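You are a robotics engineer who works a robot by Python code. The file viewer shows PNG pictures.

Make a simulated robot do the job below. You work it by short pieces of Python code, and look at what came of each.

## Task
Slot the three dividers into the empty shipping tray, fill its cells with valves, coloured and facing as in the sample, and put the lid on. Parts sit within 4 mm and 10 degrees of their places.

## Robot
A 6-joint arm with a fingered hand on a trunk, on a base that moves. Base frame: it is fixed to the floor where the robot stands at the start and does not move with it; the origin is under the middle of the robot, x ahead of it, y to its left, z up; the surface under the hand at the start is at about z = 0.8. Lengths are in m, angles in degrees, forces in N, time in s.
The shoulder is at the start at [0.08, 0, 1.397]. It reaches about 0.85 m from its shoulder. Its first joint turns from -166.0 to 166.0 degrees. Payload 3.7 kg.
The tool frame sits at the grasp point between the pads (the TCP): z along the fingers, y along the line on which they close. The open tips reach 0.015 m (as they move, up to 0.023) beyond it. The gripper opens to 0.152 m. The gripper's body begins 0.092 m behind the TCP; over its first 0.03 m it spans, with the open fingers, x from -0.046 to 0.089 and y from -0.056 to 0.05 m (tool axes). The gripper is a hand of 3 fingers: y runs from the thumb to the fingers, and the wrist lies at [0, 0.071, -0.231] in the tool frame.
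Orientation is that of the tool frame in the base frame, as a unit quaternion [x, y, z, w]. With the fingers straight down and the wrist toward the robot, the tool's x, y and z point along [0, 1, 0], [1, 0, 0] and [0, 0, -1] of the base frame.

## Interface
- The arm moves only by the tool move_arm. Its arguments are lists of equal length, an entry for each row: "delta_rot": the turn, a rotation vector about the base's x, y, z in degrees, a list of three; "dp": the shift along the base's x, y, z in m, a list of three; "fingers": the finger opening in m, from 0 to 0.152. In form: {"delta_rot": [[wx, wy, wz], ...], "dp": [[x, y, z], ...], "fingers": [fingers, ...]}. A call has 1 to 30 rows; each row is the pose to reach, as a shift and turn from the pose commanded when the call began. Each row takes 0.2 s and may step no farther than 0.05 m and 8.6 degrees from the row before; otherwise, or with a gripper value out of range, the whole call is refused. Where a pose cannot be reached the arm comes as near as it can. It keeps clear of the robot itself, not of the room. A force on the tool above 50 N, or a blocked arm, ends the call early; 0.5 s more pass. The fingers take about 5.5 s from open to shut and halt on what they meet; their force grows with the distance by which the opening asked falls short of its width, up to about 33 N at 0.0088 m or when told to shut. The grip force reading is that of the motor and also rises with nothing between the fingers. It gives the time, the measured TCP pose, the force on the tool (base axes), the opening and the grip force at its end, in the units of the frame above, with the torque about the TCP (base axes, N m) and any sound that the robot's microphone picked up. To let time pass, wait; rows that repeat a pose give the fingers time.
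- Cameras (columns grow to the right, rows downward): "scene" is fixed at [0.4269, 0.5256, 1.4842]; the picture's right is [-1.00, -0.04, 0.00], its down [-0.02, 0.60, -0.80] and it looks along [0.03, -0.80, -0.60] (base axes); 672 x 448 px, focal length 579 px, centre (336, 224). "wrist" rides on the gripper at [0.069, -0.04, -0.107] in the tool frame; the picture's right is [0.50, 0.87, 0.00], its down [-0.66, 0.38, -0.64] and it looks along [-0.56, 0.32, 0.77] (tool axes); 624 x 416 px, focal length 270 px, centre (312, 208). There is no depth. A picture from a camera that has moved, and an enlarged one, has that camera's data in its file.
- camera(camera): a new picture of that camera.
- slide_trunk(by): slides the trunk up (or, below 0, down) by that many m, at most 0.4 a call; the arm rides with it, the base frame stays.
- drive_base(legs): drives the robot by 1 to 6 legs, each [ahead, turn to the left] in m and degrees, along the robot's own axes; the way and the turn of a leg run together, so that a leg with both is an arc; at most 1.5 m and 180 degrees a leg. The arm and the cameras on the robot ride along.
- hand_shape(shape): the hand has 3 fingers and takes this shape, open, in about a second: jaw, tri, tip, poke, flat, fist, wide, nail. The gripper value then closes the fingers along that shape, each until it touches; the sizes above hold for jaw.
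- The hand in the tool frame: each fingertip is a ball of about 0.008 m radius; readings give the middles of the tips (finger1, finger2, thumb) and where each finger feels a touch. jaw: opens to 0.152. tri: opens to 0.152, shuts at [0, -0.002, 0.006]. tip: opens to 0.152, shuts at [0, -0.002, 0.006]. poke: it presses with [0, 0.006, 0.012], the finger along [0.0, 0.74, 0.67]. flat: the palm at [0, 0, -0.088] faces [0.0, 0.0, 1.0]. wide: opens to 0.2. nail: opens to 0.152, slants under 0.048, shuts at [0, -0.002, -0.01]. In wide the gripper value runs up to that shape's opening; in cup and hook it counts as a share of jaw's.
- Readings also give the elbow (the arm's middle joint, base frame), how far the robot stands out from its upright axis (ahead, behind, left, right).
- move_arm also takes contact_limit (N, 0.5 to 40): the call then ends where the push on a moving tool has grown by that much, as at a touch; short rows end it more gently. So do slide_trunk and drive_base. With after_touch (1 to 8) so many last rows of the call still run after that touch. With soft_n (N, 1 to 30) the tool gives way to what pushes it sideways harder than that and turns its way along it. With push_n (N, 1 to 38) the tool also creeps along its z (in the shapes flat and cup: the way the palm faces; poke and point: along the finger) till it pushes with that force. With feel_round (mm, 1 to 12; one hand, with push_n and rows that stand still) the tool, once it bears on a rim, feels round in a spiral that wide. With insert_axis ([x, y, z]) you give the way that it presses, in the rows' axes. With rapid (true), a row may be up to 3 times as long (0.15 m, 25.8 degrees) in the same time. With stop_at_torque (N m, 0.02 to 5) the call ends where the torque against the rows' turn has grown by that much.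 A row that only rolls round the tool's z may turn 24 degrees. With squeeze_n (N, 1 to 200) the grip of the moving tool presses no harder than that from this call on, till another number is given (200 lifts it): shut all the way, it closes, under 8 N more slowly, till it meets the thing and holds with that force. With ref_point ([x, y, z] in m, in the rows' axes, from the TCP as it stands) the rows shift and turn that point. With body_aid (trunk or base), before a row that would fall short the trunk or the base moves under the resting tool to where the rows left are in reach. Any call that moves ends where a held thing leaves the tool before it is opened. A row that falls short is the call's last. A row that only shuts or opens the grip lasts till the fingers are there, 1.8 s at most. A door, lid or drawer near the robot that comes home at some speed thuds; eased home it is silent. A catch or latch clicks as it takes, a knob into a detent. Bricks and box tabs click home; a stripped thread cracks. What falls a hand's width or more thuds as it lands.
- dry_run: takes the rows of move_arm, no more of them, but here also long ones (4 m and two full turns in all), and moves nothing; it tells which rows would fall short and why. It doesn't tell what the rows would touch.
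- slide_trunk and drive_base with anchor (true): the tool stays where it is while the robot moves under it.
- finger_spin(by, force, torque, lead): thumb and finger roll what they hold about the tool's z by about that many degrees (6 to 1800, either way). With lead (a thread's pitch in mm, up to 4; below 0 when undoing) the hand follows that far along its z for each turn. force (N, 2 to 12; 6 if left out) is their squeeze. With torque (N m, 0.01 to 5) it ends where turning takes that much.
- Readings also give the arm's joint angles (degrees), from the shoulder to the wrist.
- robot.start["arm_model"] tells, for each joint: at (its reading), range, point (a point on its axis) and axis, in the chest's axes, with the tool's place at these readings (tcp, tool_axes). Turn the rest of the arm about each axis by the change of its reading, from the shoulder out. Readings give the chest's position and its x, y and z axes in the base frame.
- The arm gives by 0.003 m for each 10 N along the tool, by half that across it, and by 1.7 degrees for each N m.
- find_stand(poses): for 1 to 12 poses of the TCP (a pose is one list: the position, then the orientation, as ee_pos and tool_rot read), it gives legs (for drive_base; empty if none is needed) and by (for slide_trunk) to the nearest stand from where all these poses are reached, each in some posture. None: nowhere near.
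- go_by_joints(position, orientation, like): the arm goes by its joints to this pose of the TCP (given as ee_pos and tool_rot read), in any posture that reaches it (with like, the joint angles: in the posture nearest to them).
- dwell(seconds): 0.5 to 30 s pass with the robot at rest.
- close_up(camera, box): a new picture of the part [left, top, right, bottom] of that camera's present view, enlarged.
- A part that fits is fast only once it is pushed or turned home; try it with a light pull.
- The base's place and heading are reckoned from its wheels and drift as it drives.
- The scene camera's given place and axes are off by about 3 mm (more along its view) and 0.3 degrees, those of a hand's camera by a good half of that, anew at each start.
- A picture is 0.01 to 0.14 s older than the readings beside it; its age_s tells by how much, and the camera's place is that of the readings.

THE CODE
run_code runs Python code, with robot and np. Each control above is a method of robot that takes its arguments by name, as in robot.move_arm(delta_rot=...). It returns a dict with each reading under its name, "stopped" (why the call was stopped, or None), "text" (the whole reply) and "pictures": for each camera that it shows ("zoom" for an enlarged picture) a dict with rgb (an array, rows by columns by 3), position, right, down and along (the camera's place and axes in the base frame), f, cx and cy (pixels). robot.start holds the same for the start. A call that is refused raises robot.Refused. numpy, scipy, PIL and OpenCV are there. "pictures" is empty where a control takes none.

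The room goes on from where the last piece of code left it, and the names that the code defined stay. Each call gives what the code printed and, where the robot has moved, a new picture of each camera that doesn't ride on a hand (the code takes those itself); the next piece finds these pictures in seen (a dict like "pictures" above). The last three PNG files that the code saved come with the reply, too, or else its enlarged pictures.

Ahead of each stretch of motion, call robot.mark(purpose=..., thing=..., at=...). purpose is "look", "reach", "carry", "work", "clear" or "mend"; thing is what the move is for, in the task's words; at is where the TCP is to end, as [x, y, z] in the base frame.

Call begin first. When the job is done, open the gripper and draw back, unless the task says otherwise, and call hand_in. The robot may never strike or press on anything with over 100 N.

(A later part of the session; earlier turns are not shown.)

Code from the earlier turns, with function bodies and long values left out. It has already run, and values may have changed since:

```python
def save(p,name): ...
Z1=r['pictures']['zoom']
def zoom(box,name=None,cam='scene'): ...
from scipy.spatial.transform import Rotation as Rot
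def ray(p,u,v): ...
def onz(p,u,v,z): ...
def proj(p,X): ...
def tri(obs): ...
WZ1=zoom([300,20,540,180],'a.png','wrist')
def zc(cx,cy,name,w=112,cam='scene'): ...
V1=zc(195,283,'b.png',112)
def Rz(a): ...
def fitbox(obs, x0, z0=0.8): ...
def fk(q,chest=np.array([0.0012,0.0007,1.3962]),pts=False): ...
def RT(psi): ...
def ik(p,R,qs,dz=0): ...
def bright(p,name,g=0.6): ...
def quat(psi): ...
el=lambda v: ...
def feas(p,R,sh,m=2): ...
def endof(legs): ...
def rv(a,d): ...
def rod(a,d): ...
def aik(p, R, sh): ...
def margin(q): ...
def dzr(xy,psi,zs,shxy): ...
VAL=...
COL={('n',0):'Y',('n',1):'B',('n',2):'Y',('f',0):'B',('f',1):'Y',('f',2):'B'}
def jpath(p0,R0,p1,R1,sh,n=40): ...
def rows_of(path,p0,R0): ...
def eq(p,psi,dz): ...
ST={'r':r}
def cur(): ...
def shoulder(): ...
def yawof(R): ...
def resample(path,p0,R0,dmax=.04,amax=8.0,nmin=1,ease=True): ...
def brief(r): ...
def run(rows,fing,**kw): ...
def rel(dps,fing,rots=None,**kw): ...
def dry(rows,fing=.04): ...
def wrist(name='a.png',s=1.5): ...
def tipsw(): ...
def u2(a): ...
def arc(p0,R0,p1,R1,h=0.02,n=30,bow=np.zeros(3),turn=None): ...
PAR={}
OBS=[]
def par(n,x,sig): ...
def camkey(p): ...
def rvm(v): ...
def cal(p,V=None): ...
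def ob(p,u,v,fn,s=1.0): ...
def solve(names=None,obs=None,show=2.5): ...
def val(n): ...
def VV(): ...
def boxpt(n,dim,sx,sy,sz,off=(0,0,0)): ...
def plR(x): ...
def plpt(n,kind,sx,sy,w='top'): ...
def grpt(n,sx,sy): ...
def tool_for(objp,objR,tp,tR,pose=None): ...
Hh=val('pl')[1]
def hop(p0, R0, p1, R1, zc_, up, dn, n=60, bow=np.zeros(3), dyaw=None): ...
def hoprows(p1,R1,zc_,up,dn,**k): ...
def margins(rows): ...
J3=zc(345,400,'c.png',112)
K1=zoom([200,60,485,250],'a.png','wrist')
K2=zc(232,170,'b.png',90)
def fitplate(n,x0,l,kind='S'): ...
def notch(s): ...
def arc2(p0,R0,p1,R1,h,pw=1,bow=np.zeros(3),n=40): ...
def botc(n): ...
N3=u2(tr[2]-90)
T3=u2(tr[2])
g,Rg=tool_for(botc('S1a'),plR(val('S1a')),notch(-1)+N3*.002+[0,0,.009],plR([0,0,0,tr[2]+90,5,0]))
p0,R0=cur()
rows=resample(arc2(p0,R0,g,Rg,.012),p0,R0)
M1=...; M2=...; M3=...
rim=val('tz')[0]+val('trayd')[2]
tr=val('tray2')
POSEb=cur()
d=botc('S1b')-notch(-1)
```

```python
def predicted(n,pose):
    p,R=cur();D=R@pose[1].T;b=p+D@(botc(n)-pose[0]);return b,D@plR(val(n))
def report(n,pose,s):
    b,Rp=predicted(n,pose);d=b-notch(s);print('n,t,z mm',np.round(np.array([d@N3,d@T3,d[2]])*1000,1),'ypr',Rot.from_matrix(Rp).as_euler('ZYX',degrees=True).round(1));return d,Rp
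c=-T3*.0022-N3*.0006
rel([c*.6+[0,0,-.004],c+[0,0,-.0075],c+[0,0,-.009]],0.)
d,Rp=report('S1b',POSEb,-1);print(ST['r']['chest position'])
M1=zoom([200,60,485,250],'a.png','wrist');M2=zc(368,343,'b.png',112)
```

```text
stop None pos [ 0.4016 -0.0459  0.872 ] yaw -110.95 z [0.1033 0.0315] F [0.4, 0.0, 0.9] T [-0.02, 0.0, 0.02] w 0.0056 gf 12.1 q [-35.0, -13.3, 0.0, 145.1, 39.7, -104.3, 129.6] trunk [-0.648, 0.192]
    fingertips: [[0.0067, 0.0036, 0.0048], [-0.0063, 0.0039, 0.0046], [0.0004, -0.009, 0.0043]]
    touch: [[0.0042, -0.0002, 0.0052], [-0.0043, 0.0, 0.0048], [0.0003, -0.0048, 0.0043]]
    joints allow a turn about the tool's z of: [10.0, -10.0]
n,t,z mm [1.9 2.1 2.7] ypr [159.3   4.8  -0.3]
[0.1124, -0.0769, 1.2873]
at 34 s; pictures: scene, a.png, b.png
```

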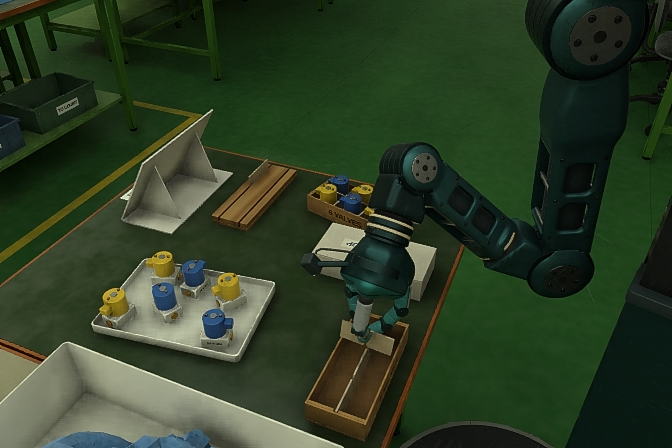

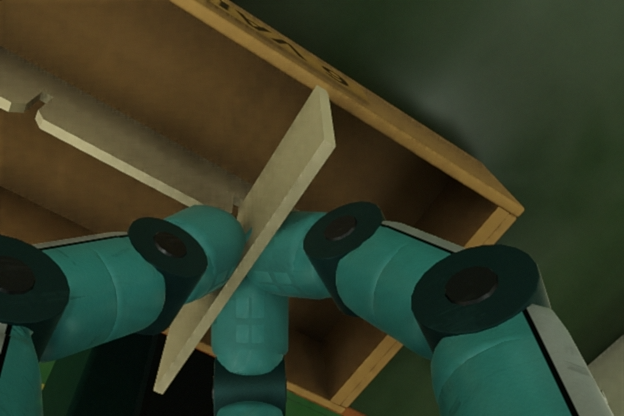

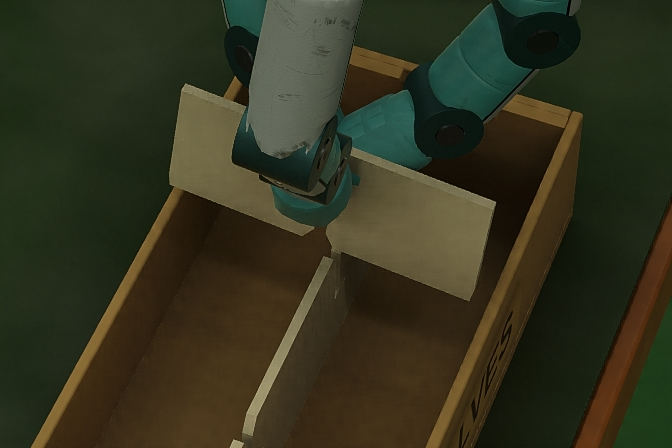

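```python
def plate_to(n,pose,s,steps,**kw):
    rows=[]
    b,Rp=predicted(n,pose)
    for dn,dt,dz,pit in steps: rows.append(tool_for(b,Rp,notch(s)+N3*dn/1e3+T3*dt/1e3+[0,0,dz/1e3],plR([0,0,0,tr[2]+90,pit,0])))
    run(rows,0.,**kw);return report(n,pose,s)
d,Rp=plate_to('S1b',POSEb,-1,[(1,.8,1,4.8),(-.3,0,.2,3.5)])
M1=zoom([200,60,485,250],'a.png','wrist');M2=zc(368,343,'b.png',112)
```

```text
stop None pos [ 0.3992 -0.0507  0.8688] yaw -110.55 z [0.0744 0.0291] F [0.9, 0.7, -0.3] T [0.01, 0.01, 0.0] w 0.0044 gf 11.5 q [-34.5, -12.7, 0.0, 144.4, 40.4, -105.9, 130.1] trunk [-0.648, 0.192]
    fingertips: [[0.0067, 0.0036, 0.0048], [-0.0059, 0.0037, 0.0063], [0.0002, -0.0097, 0.0065]]
    touch: [[0.0042, 0.0004, 0.0051], [-0.0033, -0.0003, 0.0048], [0.0002, -0.0047, 0.0053]]
    joints allow a turn about the tool's z of: [10.0, -10.0]
n,t,z mm [ 0.5 -3.6 -0.5] ypr [159.8   3.3   0.5]
at 35 s; pictures: scene, a.png, b.png
```

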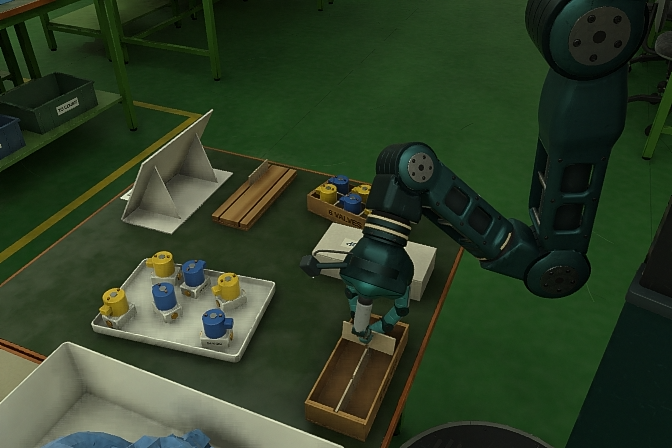

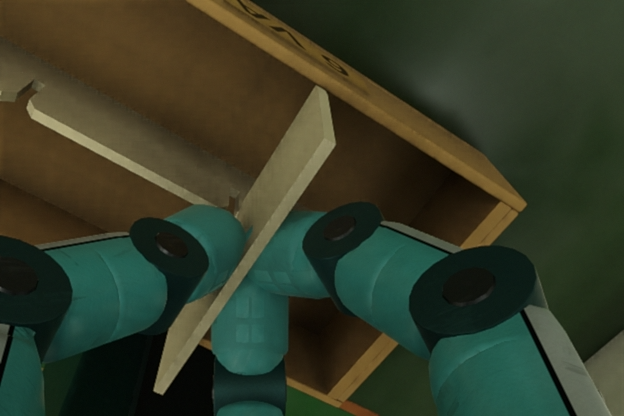

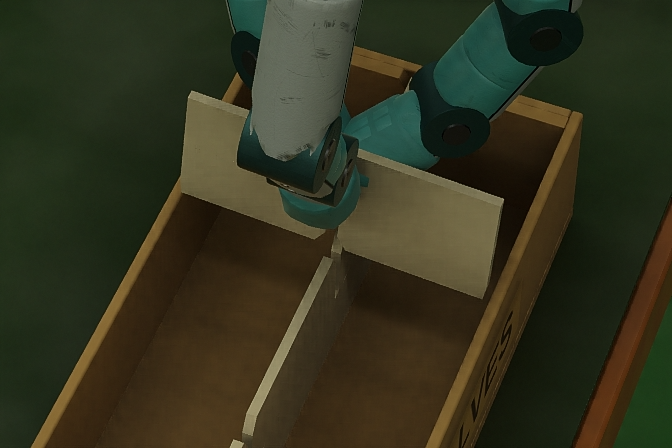

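```python
d,Rp=plate_to('S1b',POSEb,-1,[(-.3,-2.2,-1,2.6),(-.5,-1.2,-2.2,1.2),(-.5,-1,-4,0),(-.4,-1,-6,0)],contact_limit=3)
M1=zoom([200,60,485,250],'a.png','wrist');M2=zc(368,343,'b.png',112)
```

```text
stop None pos [ 0.4024 -0.0479  0.863 ] yaw -111.08 z [0.0271 0.058 ] F [-0.7, -0.2, 0.1] T [0.0, -0.04, -0.03] w 0.0046 gf 11.9 q [-33.0, -10.9, 0.0, 141.5, 42.7, -107.0, 131.3] trunk [-0.648, 0.192]
    fingertips: [[0.0067, 0.0036, 0.0048], [-0.0072, 0.0048, 0.0041], [0.0002, -0.0097, 0.0065]]
    touch: [[0.0038, -0.0002, 0.0056], [-0.0044, -0.0004, 0.0052], [0.0, -0.0054, 0.0053]]
    joints allow a turn about the tool's z of: [40.0, -10.0]
n,t,z mm [ 0.8  0.4 -6.2] ypr [159.4   0.2  -0.2]
at 36 s; pictures: scene, a.png, b.png
```

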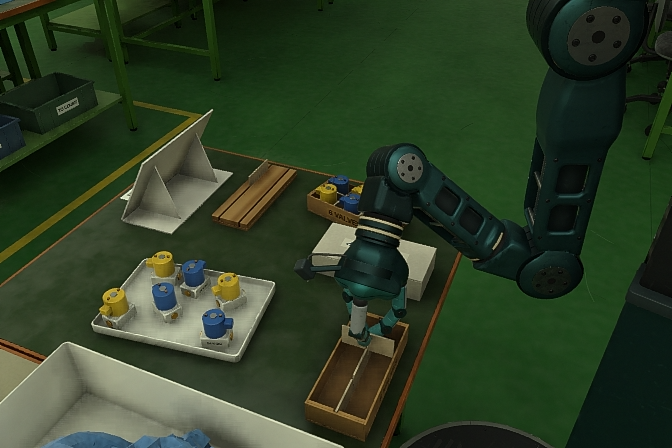

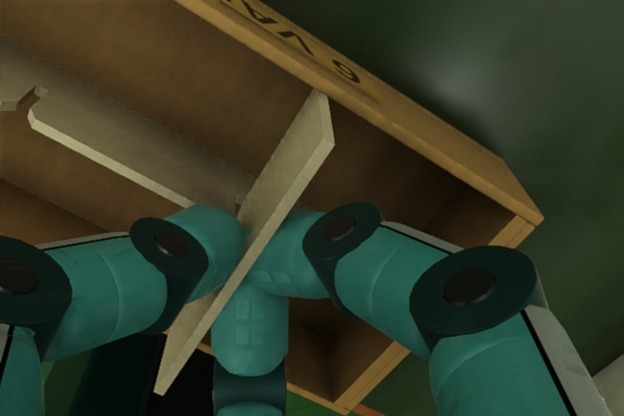

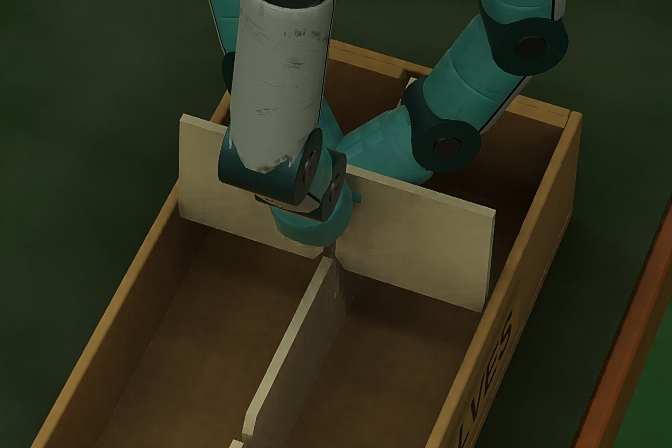

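```python
d,Rp=plate_to('S1b',POSEb,-1,[(.4,.2,-10,0),(.3,0,-14,0),(.3,0,-17,0),(.3,0,-19.5,0)],contact_limit=3)
M1=zoom([200,60,485,250],'a.png','wrist');M2=zc(368,343,'b.png',112)
```

```text
stop stopped in row 4: the force on the tool changed by as much as was asked; the commanded pose now lies on the row's line, as far along as the tool got pos [ 0.4003 -0.0492  0.8524] yaw -111.08 z [0.0271 0.058 ] F [-0.3, -0.4, 1.1] T [0.0, 0.0, 0.03] w 0.0047 gf 12.5 q [-33.0, -12.4, 0.0, 139.9, 42.1, -104.7, 129.2] trunk [-0.648, 0.192]
    fingertips: [[0.0067, 0.0036, 0.0048], [-0.0072, 0.0048, 0.0041], [0.0002, -0.0097, 0.0065]]
    touch: [[0.0037, 0.0, 0.0043], [-0.0039, 0.0003, 0.0047], [0.0, -0.0047, 0.0062]]
    joints allow a turn about the tool's z of: [40.0, -10.0]
    stopped in row 4: the force on the tool changed by as much as was asked; the commanded pose now lies on the row's line, as far along as the tool got
n,t,z mm [ -0.7  -1.5 -16.8] ypr [159.4   0.2  -0.2]
at 38 s; pictures: scene, a.png, b.png
```

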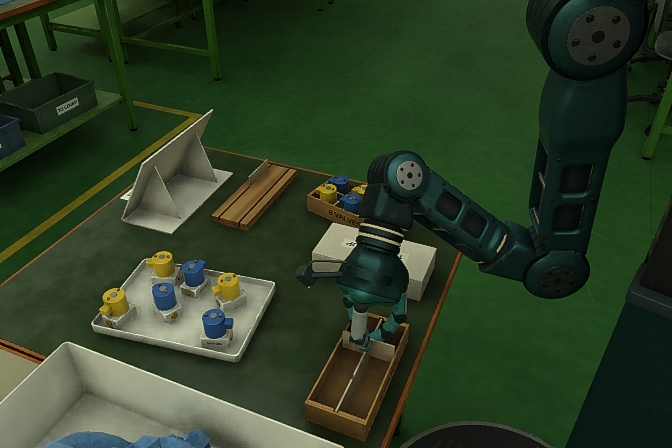

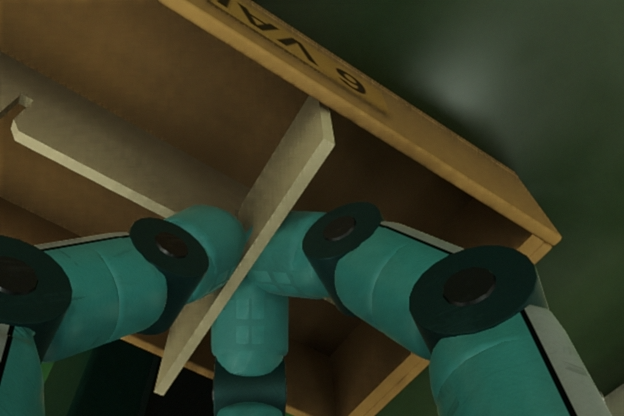

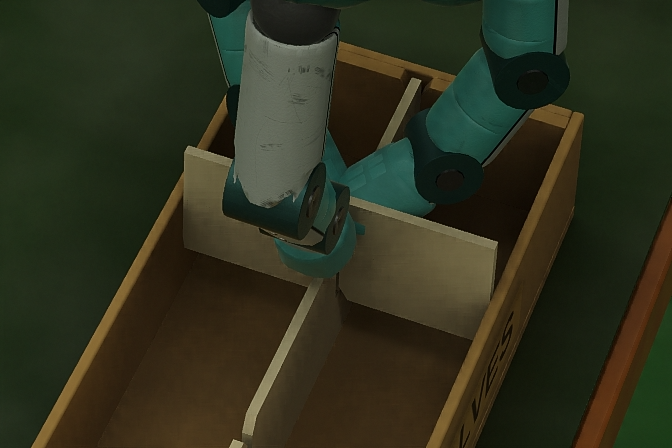

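```python
robot.mark(purpose='clear',thing='first short divider',at=[0.401,-0.048,0.875])
c=T3*.0012+[0,0,.0005]
rel([c,c],[0,.018])
M1=zoom([200,60,485,250],'a.png','wrist');M2=zc(368,343,'b.png',112)
```

```text
stop None pos [ 0.4011 -0.0483  0.8526] yaw -111.08 z [0.0271 0.058 ] F [0.6, -0.8, -0.4] T [0.02, -0.02, 0.03] w 0.0188 gf 0.0 q [-33.3, -12.4, 0.0, 139.9, 41.9, -104.5, 129.4] trunk [-0.648, 0.192]
    fingertips: [[0.0148, 0.0073, 0.0057], [-0.0146, 0.0079, 0.0059], [-0.0008, -0.0177, 0.0055]]
    joints allow a turn about the tool's z of: [40.0, -10.0]
at 39 s; pictures: scene, a.png, b.png
```

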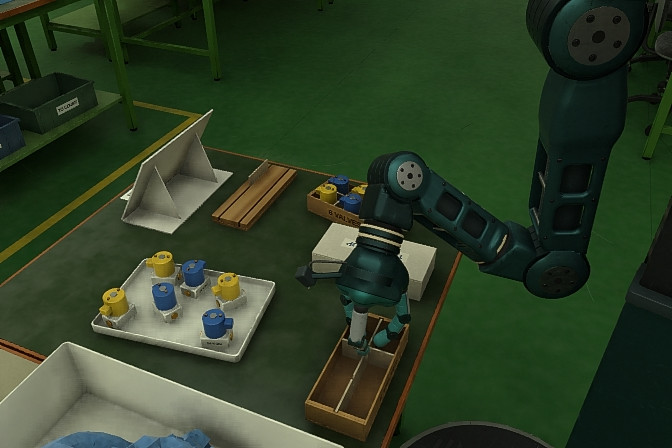

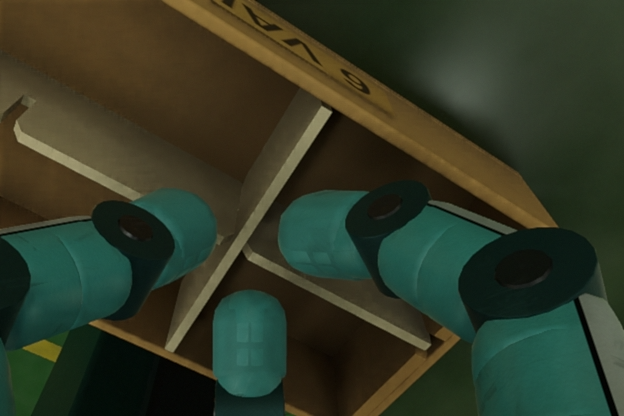

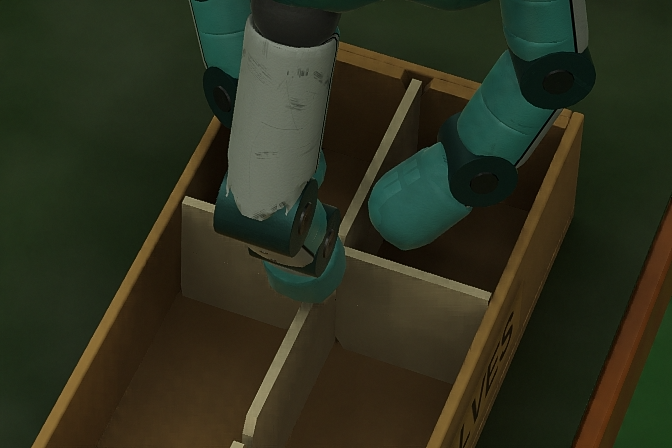

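```python
g=np.r_[val('s2')[:2],.8393]+u2(159.2)*.002
rows=hoprows(g,RT(159.2),.885,.008,.02);print(margins(rows),g)
robot.mark(purpose='reach',thing='second short divider',at=list(map(float,g)))
if dry(rows):
    run(rows,[.018]*2+[.024]*(len(rows)-2))
    N1=zoom([200,60,485,250],'a.png','wrist');N2=zc(368,343,'b.png',112);N3z=zc(345,400,'c.png',112)
    V=VV();print([proj(cal(N1),plpt('s2','S',s,0)(V)) for s in (1,-1)])
    p0,R0=cur();print('in tool',R0.T@(val('s2')[:3]-p0))
```

```text
[7, 6, 5, 3, 2, 3, 4, 6, 8, 12, 16, 20, 25, 25, 23, 20, 20, 19, 17, 16] [ 0.6311 -0.5337  0.8393]
20 every row is in reach
stop None pos [ 0.6273 -0.5333  0.8369] yaw 159.22 z [-0.0018  0.0061] F [-0.2, 0.0, -0.4] T [-0.01, -0.02, -0.04] w 0.0245 gf 0.1 q [10.9, 49.5, 0.0, 42.7, 18.9, -56.7, 150.3] trunk [-0.648, 0.192]
    fingertips: [[0.0179, 0.0098, 0.0062], [-0.0183, 0.0094, 0.006], [-0.0005, -0.0204, 0.0063]]
    joints allow a turn about the tool's z of: [10.0, -20.0]
[array([149.4033, 390.8919]), array([324.5058, 136.1544])]
in tool [-0.001  -0.0057 -0.0037]
at 44 s; pictures: scene, a.png, b.png, c.png
```

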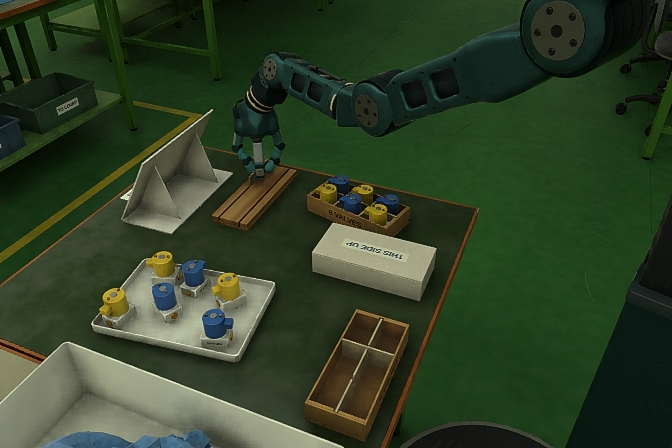

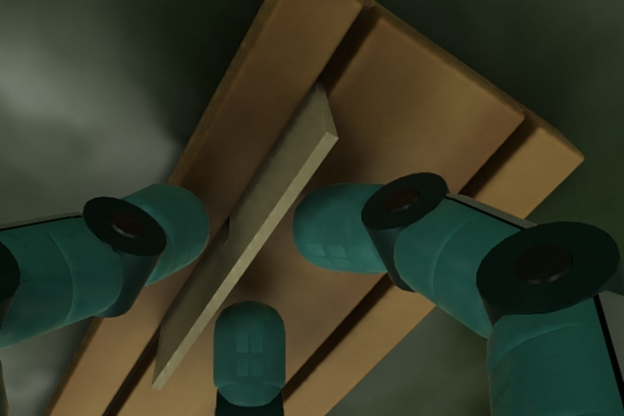

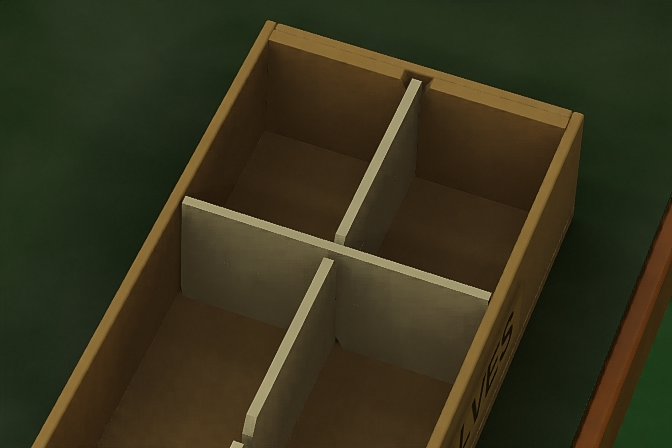

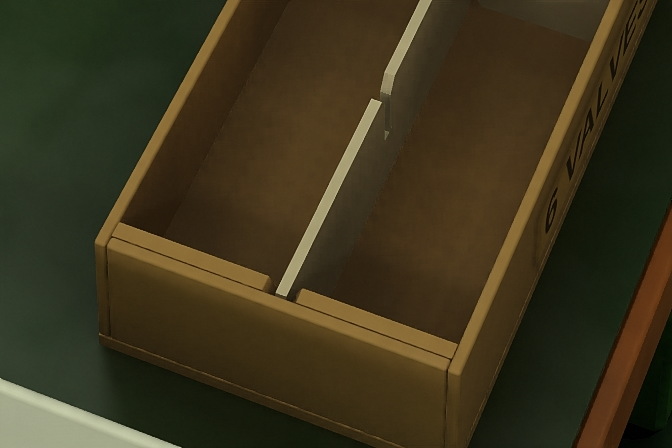

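```python
c=N3*.0022+[0,0,.0018]
rel([c,c],[0.02,0.0],squeeze_n=12)
for i in range(2):
    if ST['r']['gripper_force']<6: r=robot.dwell(seconds=.5);ST['r']=r;brief(r)
robot.mark(purpose='carry',thing='second short divider',at=[0.421,0.008,0.852])
if ST['r']['gripper_force']>6:
    rel([[0,0,.005],[0,0,.014],[0,0,.028],[0,0,.042],[0,0,.05]],0.0)
K1=zoom([200,60,485,250],'a.png','wrist');K2=zc(260,155,'b.png',90)
```

```text
stop None pos [ 0.6312 -0.5344  0.8391] yaw 159.22 z [-0.0018  0.0061] F [0.1, 1.2, 0.2] T [0.03, 0.0, -0.01] w 0.001 gf 11.4 q [10.6, 50.4, 0.0, 41.4, 18.8, -56.2, 150.3] trunk [-0.648, 0.192]
    fingertips: [[0.0071, 0.004, 0.0056], [-0.0066, 0.0043, 0.0048], [0.0001, -0.0092, 0.0069]]
    touch: [[0.005, -0.0002, 0.005], [-0.0052, 0.0001, 0.0067], [-0.0002, -0.0052, 0.0063]]
    joints allow a turn about the tool's z of: [10.0, -20.0]
stop None pos [ 0.6317 -0.5352  0.8906] yaw 159.22 z [-0.0006  0.0044] F [0.5, -0.4, 0.1] T [0.0, -0.03, 0.01] w 0.001 gf 12.2 q [10.6, 50.7, 0.0, 52.1, 17.0, -66.5, 154.1] trunk [-0.648, 0.192]
    fingertips: [[0.0071, 0.004, 0.0056], [-0.0066, 0.0043, 0.0048], [0.0001, -0.0092, 0.0069]]
    touch: [[0.0048, -0.0004, 0.0058], [-0.0058, 0.0001, 0.0054], [0.0006, -0.0052, 0.0061]]
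    joints allow a turn about the tool's z of: [10.0, -40.0]
at 47 s; pictures: scene, a.png, b.png
```

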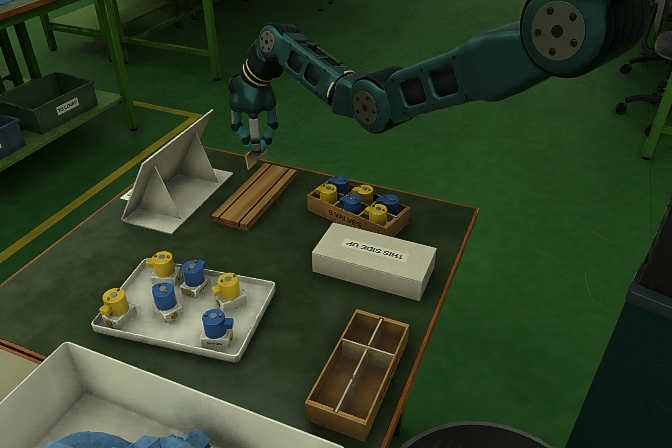

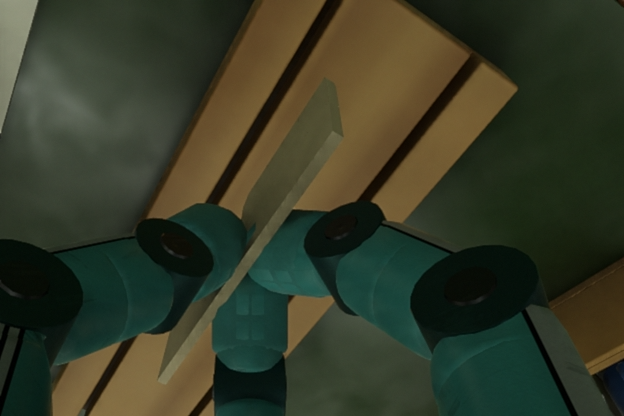

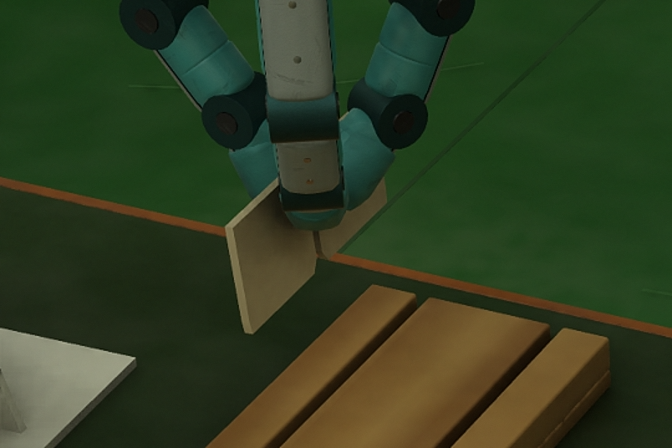

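```python
fitplate('S2a',[.633,-.535,.89,69,0,0],[(K2,225,226,(1,-1)),(K2,233,228,(1,1)),(K2,245,332,(1,-1,'bot')),(K2,252,334,(1,1,'bot')),(K2,387,203,(-1,1,'bot')),(K1,333,131,(-1,-1)),(K1,343,137,(-1,1)),(K1,158,380,(1,-1)),(K1,165,384,(1,1)),(K1,326,77,(-1,-1,'bot')),(K1,335,83,(-1,1,'bot'))])
POSEa=cur()
g,Rg=tool_for(botc('S2a'),plR(val('S2a')),notch(1)+N3*.0015+[0,0,.008],plR([0,0,0,tr[2]+90,4.5,0]))
p0,R0=cur();rows=resample(arc2(p0,R0,g,Rg,.016,bow=N3*.02),p0,R0);print(margins(rows),g)
if dry(rows,0.):
    run(rows,0.);report('S2a',POSEa,1)
    M1=zoom([200,60,485,250],'a.png','wrist');M2=zc(355,368,'b.png',112);M3=wrist('c.png')
```

```text
rms 0.49 []
S2a [ 0.6353 -0.5359  0.8917 69.0381  0.4921  3.9302] [0.0002 0.0005 0.0003 0.1901 0.1893 0.323 ]
[19, 22, 24, 25, 20, 16, 13, 10, 9, 7, 7, 7, 8, 6, 5, 5] [0.4195 0.009  0.8789]
16 every row is in reach
stop None pos [0.4192 0.0077 0.881 ] yaw -110.07 z [0.0819 0.0382] F [1.0, 0.2, 0.3] T [-0.01, 0.0, 0.01] w 0.001 gf 12.2 q [-50.2, -6.5, 0.0, 141.7, 32.7, -101.5, 141.3] trunk [-0.648, 0.192]
    fingertips: [[0.0071, 0.004, 0.0056], [-0.0063, 0.0036, 0.005], [0.0001, -0.0092, 0.0069]]
    touch: [[0.0044, -0.0006, 0.0061], [-0.0049, -0.0003, 0.0064], [0.0001, -0.0053, 0.0056]]
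    joints allow a turn about the tool's z of: [30.0, -20.0]
n,t,z mm [ 1.6 -1.3 10.1] ypr [159.5   4.4   0.1]
at 51 s; pictures: scene, a.png, b.png, c.png
```

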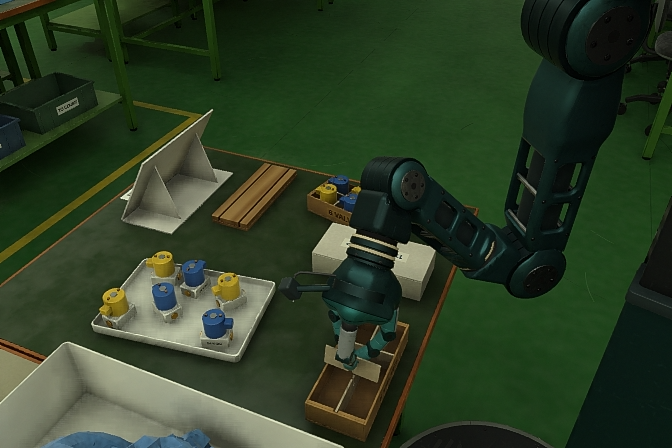

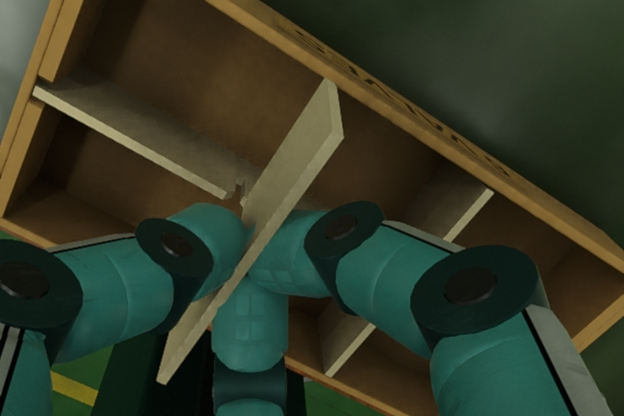

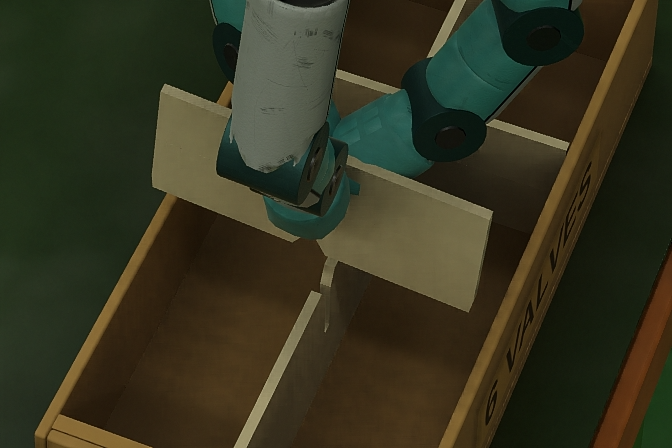

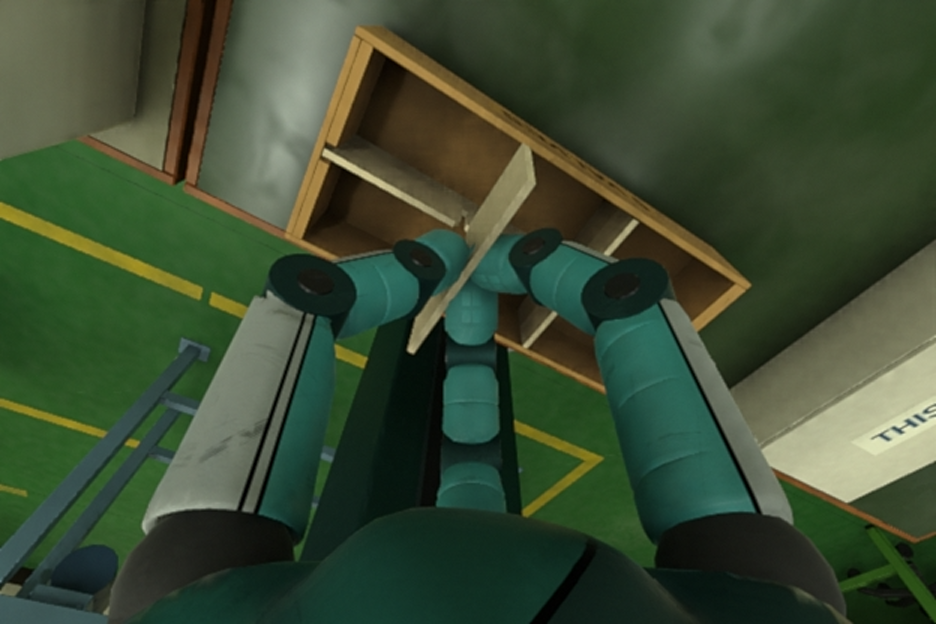

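```python
par('S2b',[.42,.01,.88,159,5,0],[.02,.02,.01,8,8,15]);par('tray3',val('tray2'),[.002,.002,.3]);par('L4',val('L3'),[.002,.002,.0005,.3,.1,1])
for p,u,v,a in [(M2,161,90,(-1,-1)),(M2,164,84,(-1,1)),(M2,490,218,(1,-1)),(M2,493,211,(1,1)),(M2,152,185,(-1,-1,'bot')),(M2,468,312,(1,-1,'bot')),(M1,333,131,(-1,-1)),(M1,344,137,(-1,1)),(M1,157,380,(1,-1)),(M1,164,384,(1,1)),(M1,325,77,(-1,-1,'bot')),(M1,335,83,(-1,1,'bot'))]: ob(p,u,v,plpt('S2b','S',*a))
for p,u,v,s in [(M3,358/1.5,26/1.5,(1,-1,1)),(M3,284/1.5,238/1.5,(1,1,1)),(M3,751/1.5,285/1.5,(-1,-1,1)),(N2,267,20,(-1,-1,1)),(N2,584,114,(-1,1,1)),(N3z,94,244,(1,-1,1)),(N3z,460,376,(1,1,1))]: ob(p,u,v,boxpt('tray3','trayd',*s),1)
for p,u,v,a in [(M1,226,195,(1,0,'no')),(M1,35,90,(1,0)),(M2,315,292,(1,0,'no')),(M2,328,265,(1,0,'ni')),(N3z,282,294,(1,0)),(N2,417,79,(-1,0))]: ob(p,u,v,plpt('L4','L',*a))
solve()
for n in ('scene','wrist','tz','tray3','L4','S2b'): print(n,val(n))
rim=val('tz')[0]+val('trayd')[2];tr=val('tray3');POSEb=cur()
d,Rp=report('S2b',POSEb,1)
if abs(d@N3-.0015)<.003 and abs(d@T3)<.004:
    d,Rp=plate_to('S2b',POSEb,1,[(1.5,-.5,5,4.5),(1.3,-.5,1.5,4.5),(.6,-.5,0,4.2)])
    M1=zoom([200,60,485,250],'a.png','wrist');M2=zc(355,368,'b.png',112)
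```

```text
rms 0.7 [((340.0, 400.0), [2.8, -0.3]), ((54.0, 115.0), [4.8, 1.3])]
scene [-0.004   0.0032 -0.0002 -0.0726 -0.1518  0.0355]
wrist [-0.0004  0.0011 -0.0027  0.0394 -0.0716 -0.0997]
tz [0.801]
tray3 [ 0.4106 -0.0154 69.3768]
L4 [ 0.4109 -0.0147  0.8386 69.4218 -0.0427 -0.    ]
S2b [  0.4216   0.0122   0.882  158.9751   4.7478   0.0698]
n,t,z mm [ 3.3 -0.  10. ] ypr [159.    4.7   0.1]
stop None pos [0.4177 0.01   0.8692] yaw -109.84 z [0.0743 0.0417] F [0.8, 0.7, 0.5] T [-0.01, 0.01, -0.04] w 0.001 gf 12.0 q [-50.1, -7.7, 0.0, 140.0, 33.1, -99.5, 139.7] trunk [-0.648, 0.192]
    fingertips: [[0.0071, 0.004, 0.0056], [-0.0063, 0.0036, 0.005], [0.0001, -0.0092, 0.0069]]
    touch: [[0.0051, 0.0001, 0.0058], [-0.0048, -0.0006, 0.0059], [-0.0006, -0.0052, 0.0062]]
    joints allow a turn about the tool's z of: [30.0, -20.0]
n,t,z mm [ 0.8  1.6 -1.8] ypr [159.2   4.3   0.1]
at 52 s; pictures: scene, a.png, b.png
```

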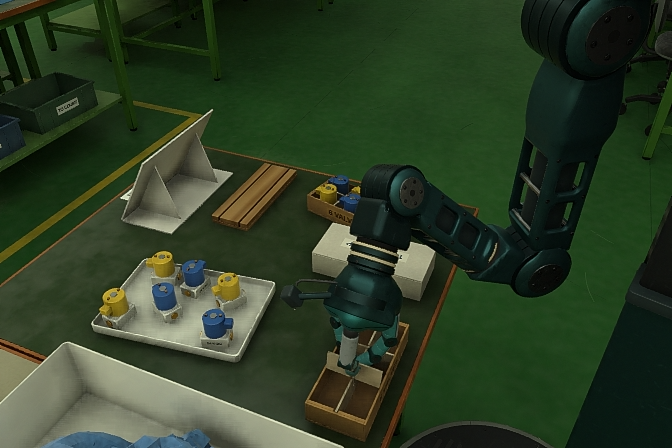

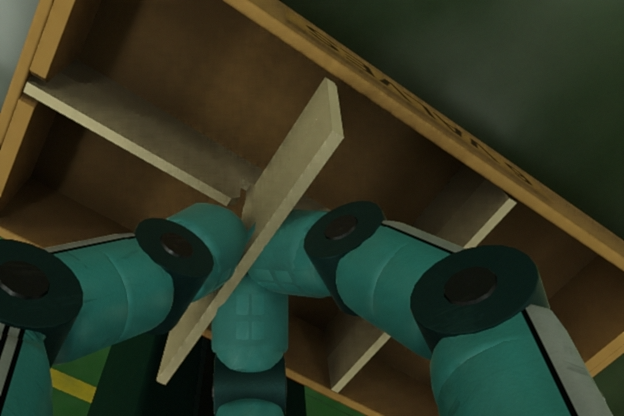

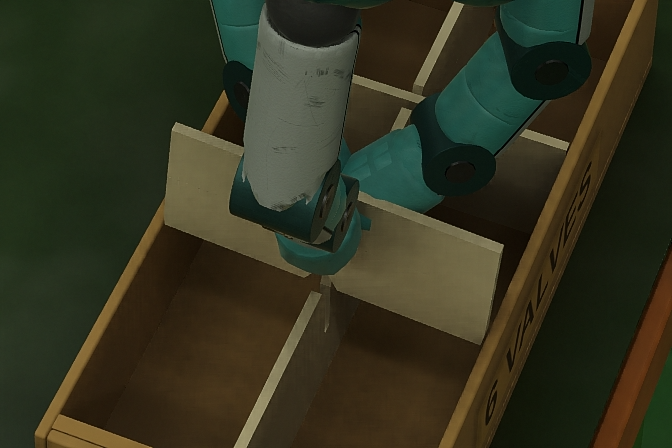

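```python
d,Rp=plate_to('S2b',POSEb,1,[(-.3,1.2,-1.8,4),(-.5,1,-2.4,2.4),(-.5,.8,-4,1),(-.4,.8,-6.5,0)],contact_limit=3)
M1=zoom([200,60,485,250],'a.png','wrist');M2=zc(355,368,'b.png',112)
```

```text
stop None pos [0.4188 0.0096 0.864 ] yaw -109.98 z [0.0042 0.0703] F [0.0, -0.5, -0.5] T [0.0, 0.01, 0.0] w 0.001 gf 12.2 q [-47.3, -5.9, 0.0, 136.7, 37.0, -101.4, 140.5] trunk [-0.648, 0.192]
    fingertips: [[0.0071, 0.004, 0.0056], [-0.0063, 0.0036, 0.005], [0.0001, -0.0092, 0.0069]]
    touch: [[0.0052, -0.0004, 0.0058], [-0.0043, 0.0006, 0.0064], [0.0003, -0.0046, 0.0056]]
    joints allow a turn about the tool's z of: [30.0, -20.0]
n,t,z mm [-0.5  1.7 -7.1] ypr [159.4  -0.1  -0.1]
at 53 s; pictures: scene, a.png, b.png
```

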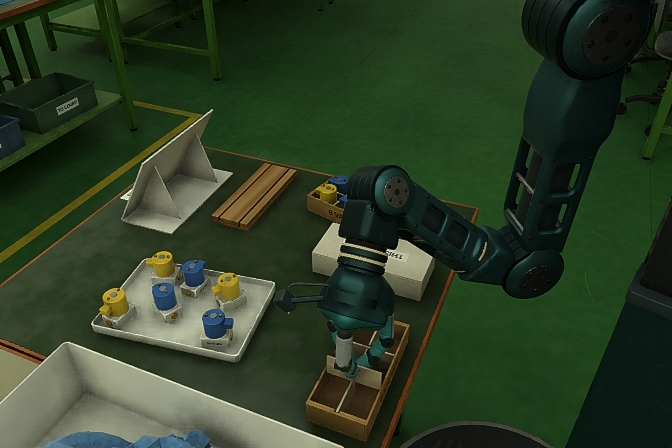

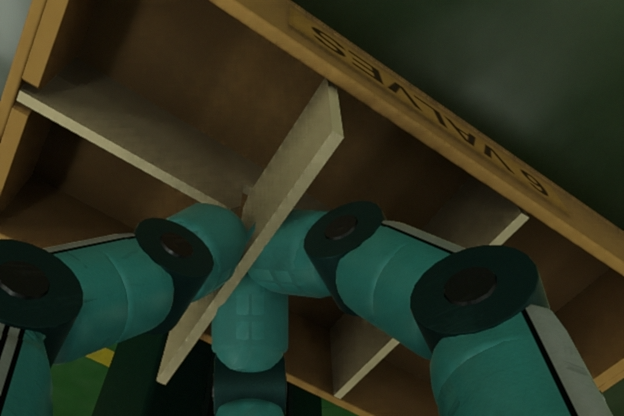

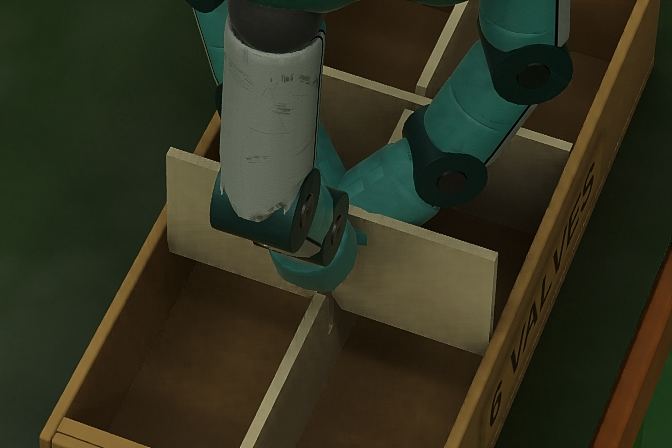

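```python
d,Rp=plate_to('S2b',POSEb,1,[(-.7,1.1,-11,0),(-.7,.8,-15,0),(-.7,.8,-18.5,0)],contact_limit=3)
if d[2]<-.015 and abs(d@T3-.0005)<.0025:
    robot.mark(purpose='clear',thing='second short divider',at=[0.419,0.009,0.875])
    c=-T3*(d@T3-.0005)*.8+[0,0,.0005]
    if abs(d@T3-.0005)>.001: rel([c,c],[0,.018])
    else: rel([[0,0,0]],.018)
M1=zoom([200,60,485,250],'a.png','wrist');M2=zc(355,368,'b.png',112)
```

```text
stop None pos [0.4177 0.009  0.8539] yaw -109.98 z [0.0042 0.0703] F [-0.2, -0.7, 2.8] T [0.04, 0.02, -0.01] w 0.001 gf 11.9 q [-47.4, -7.0, 0.0, 135.2, 36.7, -99.2, 139.0] trunk [-0.648, 0.192]
    fingertips: [[0.0071, 0.004, 0.0056], [-0.0063, 0.0036, 0.005], [0.0001, -0.0092, 0.0069]]
    touch: [[0.0044, 0.0004, 0.0063], [-0.005, 0.0, 0.0067], [0.0001, -0.0047, 0.007]]
    joints allow a turn about the tool's z of: [30.0, -30.0]
n,t,z mm [ -1.3   0.8 -17.2] ypr [159.4  -0.1  -0.1]
stop None pos [0.4188 0.0094 0.8532] yaw -109.98 z [0.0042 0.0703] F [-0.5, -0.3, 0.6] T [-0.02, -0.01, 0.0] w 0.0191 gf 0.0 q [-47.4, -7.1, 0.0, 135.1, 36.6, -99.1, 138.9] trunk [-0.648, 0.192]
    mean force: [0.01, -0.27, 0.96]
    fingertips: [[0.0159, 0.0079, 0.0058], [-0.0148, 0.0096, 0.0058], [0.0, -0.0178, 0.0056]]
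    joints allow a turn about the tool's z of: [30.0, -30.0]
at 55 s; pictures: scene, a.png, b.png
```

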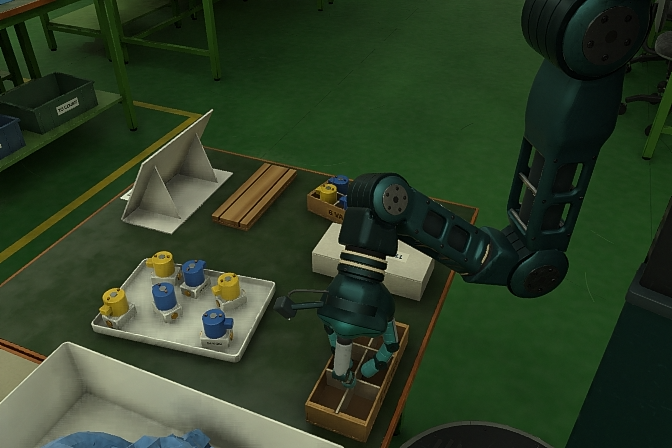

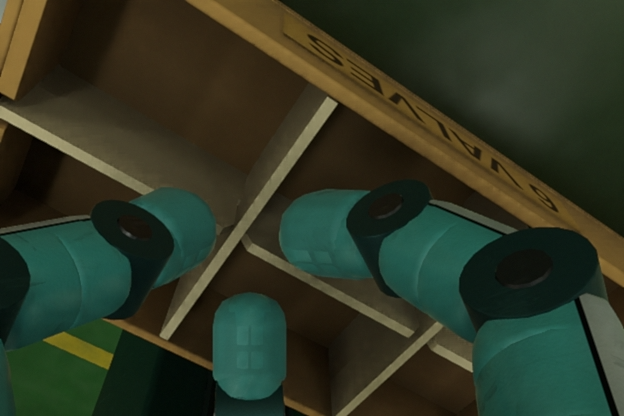

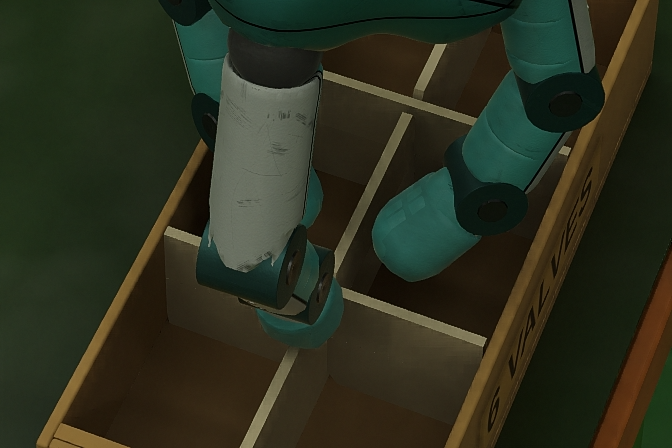

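```python
VB3=zc(217,328,'a.png',75);VY2=zc(212,285,'b.png',84);VY3=zc(140,305,'c.png',96)
```

```text
at 55 s; pictures: a.png, b.png, c.png
```

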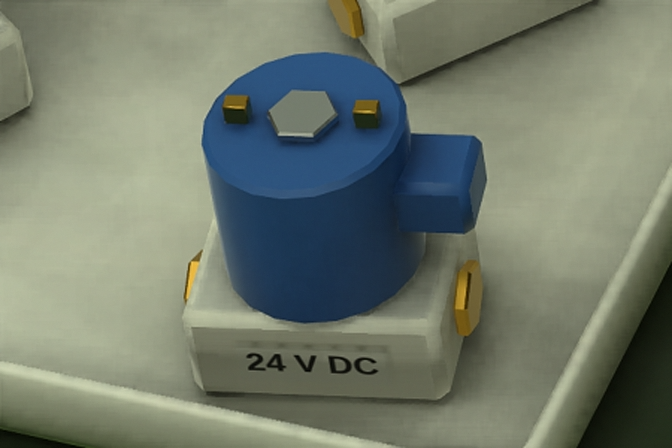

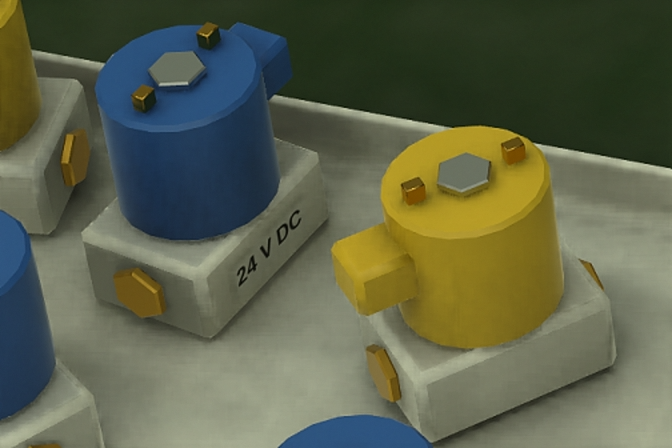

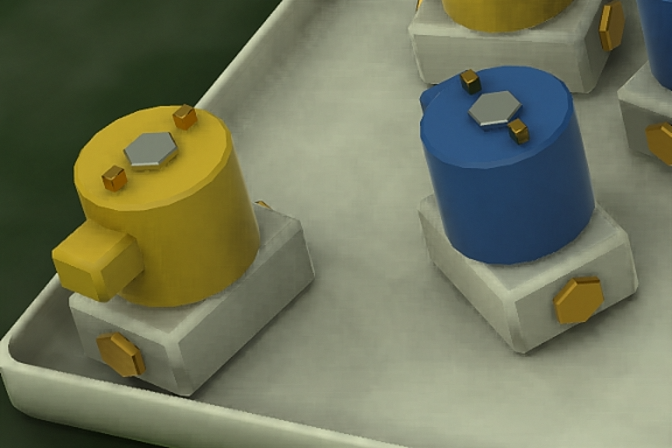

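```python
par('vd',[.044,.035,.018,.053,.055,.011,.029,.006,.047,.035],.005) # L W Hb hex pinz pinx lugx lugw lugtop lugbot
par('vz',[.804],.002)
def vloc(V,w,sx=0,sy=0):
    L,W,Hb,hx,pz,px,lx,lw,lt,lb=V['vd']
    return np.array({'hex':(0,0,hx),'pin':(sx*px,0,pz),'bt':(sx*L/2,sy*W/2,Hb),'bb':(sx*L/2,sy*W/2,0),'lt':(lx,sy*lw,lt),'lb':(lx,sy*lw,lb)}[w])
def vpt(n,*a): return lambda V: np.r_[V[n][:2],V['vz']]+rvm([0,0,V[n][2]])@vloc(V,*a)
for k,v in VAL.items(): par(k,v,[.02,.02,10])
VO={'B3':(VB3,[(301,112,'hex'),(367,106,'pin',1),(236,102,'pin',-1),(198,396,'bb',-1,-1),(447,402,'bb',1,-1),(183,325,'bt',-1,-1),(436,333,'bt',1,-1),(465,191,'lt',0,-1),(481,136,'lt',0,1),(473,234,'lb',0,-1)]),
'Y2':(VY2,[(464,172,'hex'),(412,184,'pin',1),(512,145,'pin',-1),(432,446,'bb',1,1),(618,366,'bb',-1,1),(417,385,'bt',1,1),(608,299,'bt',-1,1),(355,279,'lt',0,1),(331,243,'lt',0,-1),(365,318,'lb',0,1)]),
'B1':(VY2,[(177,68,'hex'),(208,29,'pin',1),(143,92,'pin',-1),(210,339,'bb',-1,-1),(196,278,'bt',-1,-1),(81,236,'bt',-1,1),(97,298,'bb',-1,1),(319,152,'bt',1,-1),(330,216,'bb',1,-1)]),
'Y3':(VY3,[(150,148,'hex'),(113,173,'pin',1),(184,112,'pin',-1),(170,342,'bt',1,1),(187,397,'bb',1,1),(301,218,'bt',-1,1),(317,275,'bb',-1,1),(67,298,'bt',1,-1)]),
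'B2':(VY3,[(495,107,'hex'),(470,75,'pin',1),(518,126,'pin',-1),(510,299,'bt',-1,1),(523,355,'bb',-1,1),(628,232,'bt',-1,-1),(640,288,'bb',-1,-1),(416,205,'bt',1,1),(430,262,'bb',1,1)]),
'Y1':(V1,[(137,65,'hex'),(98,58,'pin',1),(175,62,'pin',-1),(68,190,'bt',1,1),(214,200,'bt',-1,1),(224,245,'bb',-1,1),(247,128,'bt',-1,-1)])}
k0=len(OBS)
for n,(p,l) in VO.items():
    for o in l: ob(p,o[0],o[1],vpt(n,*o[2:]),1 if o[2] in('hex','pin') else 2.5)
solve(['vd']+list(VAL),OBS[k0:])
for n in ['vd']+list(VAL): print(n,val(n))
c=cal(VB3);ctr=vpt('B3','hex')(VV())
for uv in ((202,140),(410,135)):
    o,dd=ray(c,*uv);nn=np.cross(dd,[0,0,1]);print('radius',(ctr-o)@nn/np.linalg.norm(nn))
o,dd=ray(c,305,193);print('top z',[ (z,np.linalg.norm((onz(c,305,193,z)-ctr)[:2]).round(4)) for z in (.852,.854,.856,.858)])
print('sample hex z scene/wrist',tri([(Z1,491,197),(cal(WZ1),237,314)]),tri([(Z1,595,243),(cal(WZ1),108,210)]))
shxy=shoulder()[:2];print(shoulder())
CELL={(c,r):tr[:2]+N3[:2]*0.0206*(1 if c=='f' else -1)+T3[:2]*0.0594*(1-r) for c in 'nf' for r in range(3)}
PS=(105,195,205,215,225,315,325,335)
for k,c in CELL.items(): print(k,COL[k],[(s,dzr(c,s-20.7,(.855,.9),shxy)) for s in PS])
for k in VAL:
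    x,y,a=val(k);print(k,[(s,dzr((x,y),s-20.7-(69.3-a),(.855,.92),shxy)) for s in PS])
```

```text
rms 0.64 []
vd [0.0427 0.0306 0.018  0.0531 0.055  0.011  0.0276 0.0064 0.0425 0.032 ]
Y1 [ 0.7481 -0.2128 -3.1069]
B1 [   0.6914   -0.1917 -113.4076]
Y2 [ 0.6258 -0.1619 35.4947]
B2 [  0.7248  -0.1352 -44.838 ]
B3 [  0.6322  -0.0786 179.5965]
Y3 [ 0.7982 -0.1191 66.124 ]
radius 0.01676244495149769
radius -0.01684389034076146
top z [(0.852, np.float64(0.0136)), (0.854, np.float64(0.0156)), (0.856, np.float64(0.0175)), (0.858, np.float64(0.0195))]
sample hex z scene/wrist (array([ 0.3569, -0.4036,  0.8565]), [array([2.2, 1.7]), array([1.6, 3.2])]) (array([ 0.3163, -0.4027,  0.8373]), [array([3.1, 1.4]), array([2.5, 3.6])])
[ 0.1785 -0.122   1.2874]
('n', 0) Y [(105, None), (195, (-0.12, 0.08, -118)), (205, (-0.13, 0.08, -130)), (215, (-0.14, 0.08, -143)), (225, (-0.12, 0.08, -159)), (315, (-0.02, 0.08, 86)), (325, (0.02, 0.08, 79)), (335, (0.05, 0.08, 71))]
('n', 1) B [(105, None), (195, (-0.09, 0.08, -124)), (205, (-0.08, 0.08, -137)), (215, (-0.07, 0.08, -153)), (225, None), (315, (0.02, 0.08, 78)), (325, (0.06, 0.08, 71)), (335, None)]
('n', 2) Y [(105, None), (195, (-0.05, 0.08, -135)), (205, (-0.04, 0.08, -153)), (215, None), (225, (-0.04, 0.08, 163)), (315, (0.07, 0.08, 68)), (325, None), (335, None)]
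('f', 0) B [(105, None), (195, (-0.13, 0.08, -126)), (205, (-0.14, 0.08, -139)), (215, (-0.15, 0.08, -154)), (225, None), (315, (0.0, 0.08, 82)), (325, (0.03, 0.08, 74)), (335, (0.07, 0.08, 66))]
('f', 1) Y [(105, None), (195, (-0.12, 0.08, -134)), (205, (-0.11, 0.08, -149)), (215, (-0.01, 0.08, -166)), (225, None), (315, (0.04, 0.08, 75)), (325, (0.07, 0.08, 67)), (335, None)]
('f', 2) B [(105, None), (195, (-0.07, 0.08, -148)), (205, (0.01, 0.08, -167)), (215, None), (225, (-0.07, 0.08, 154)), (315, (0.08, 0.08, 65)), (325, None), (335, None)]
Y1 [(105, None), (195, (-0.22, -0.08, -97)), (205, (-0.22, -0.06, -105)), (215, (-0.22, -0.03, -110)), (225, (-0.22, -0.02, -122)), (315, (-0.22, -0.04, 111)), (325, (-0.22, -0.06, 103)), (335, (-0.22, -0.09, 97))]
B1 [(105, (-0.11, -0.01, 76)), (195, None), (205, None), (215, None), (225, None), (315, (-0.22, 0.04, -95)), (325, (-0.22, 0.05, -104)), (335, (-0.22, 0.07, -109))]
Y2 [(105, None), (195, (-0.19, 0.08, -126)), (205, (-0.2, 0.08, -140)), (215, (-0.19, 0.08, -155)), (225, None), (315, (-0.06, 0.08, 73)), (325, (-0.02, 0.07, 66)), (335, (0.01, 0.06, 59))]
B2 [(105, None), (195, None), (205, None), (215, (-0.13, -0.1, -76)), (225, (-0.16, -0.07, -82)), (315, None), (325, (-0.2, 0.05, 157)), (335, (-0.22, 0.05, 138))]
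B3 [(105, (-0.05, 0.08, 164)), (195, (-0.01, 0.06, 64)), (205, (0.02, 0.04, 59)), (215, None), (225, None), (315, None), (325, None), (335, None)]
Y3 [(105, None), (195, (-0.19, -0.07, -165)), (205, None), (215, (-0.22, -0.07, 163)), (225, (-0.22, -0.08, 148)), (315, None), (325, None), (335, None)]
at 55 s; pictures: none, as the robot has not moved
```

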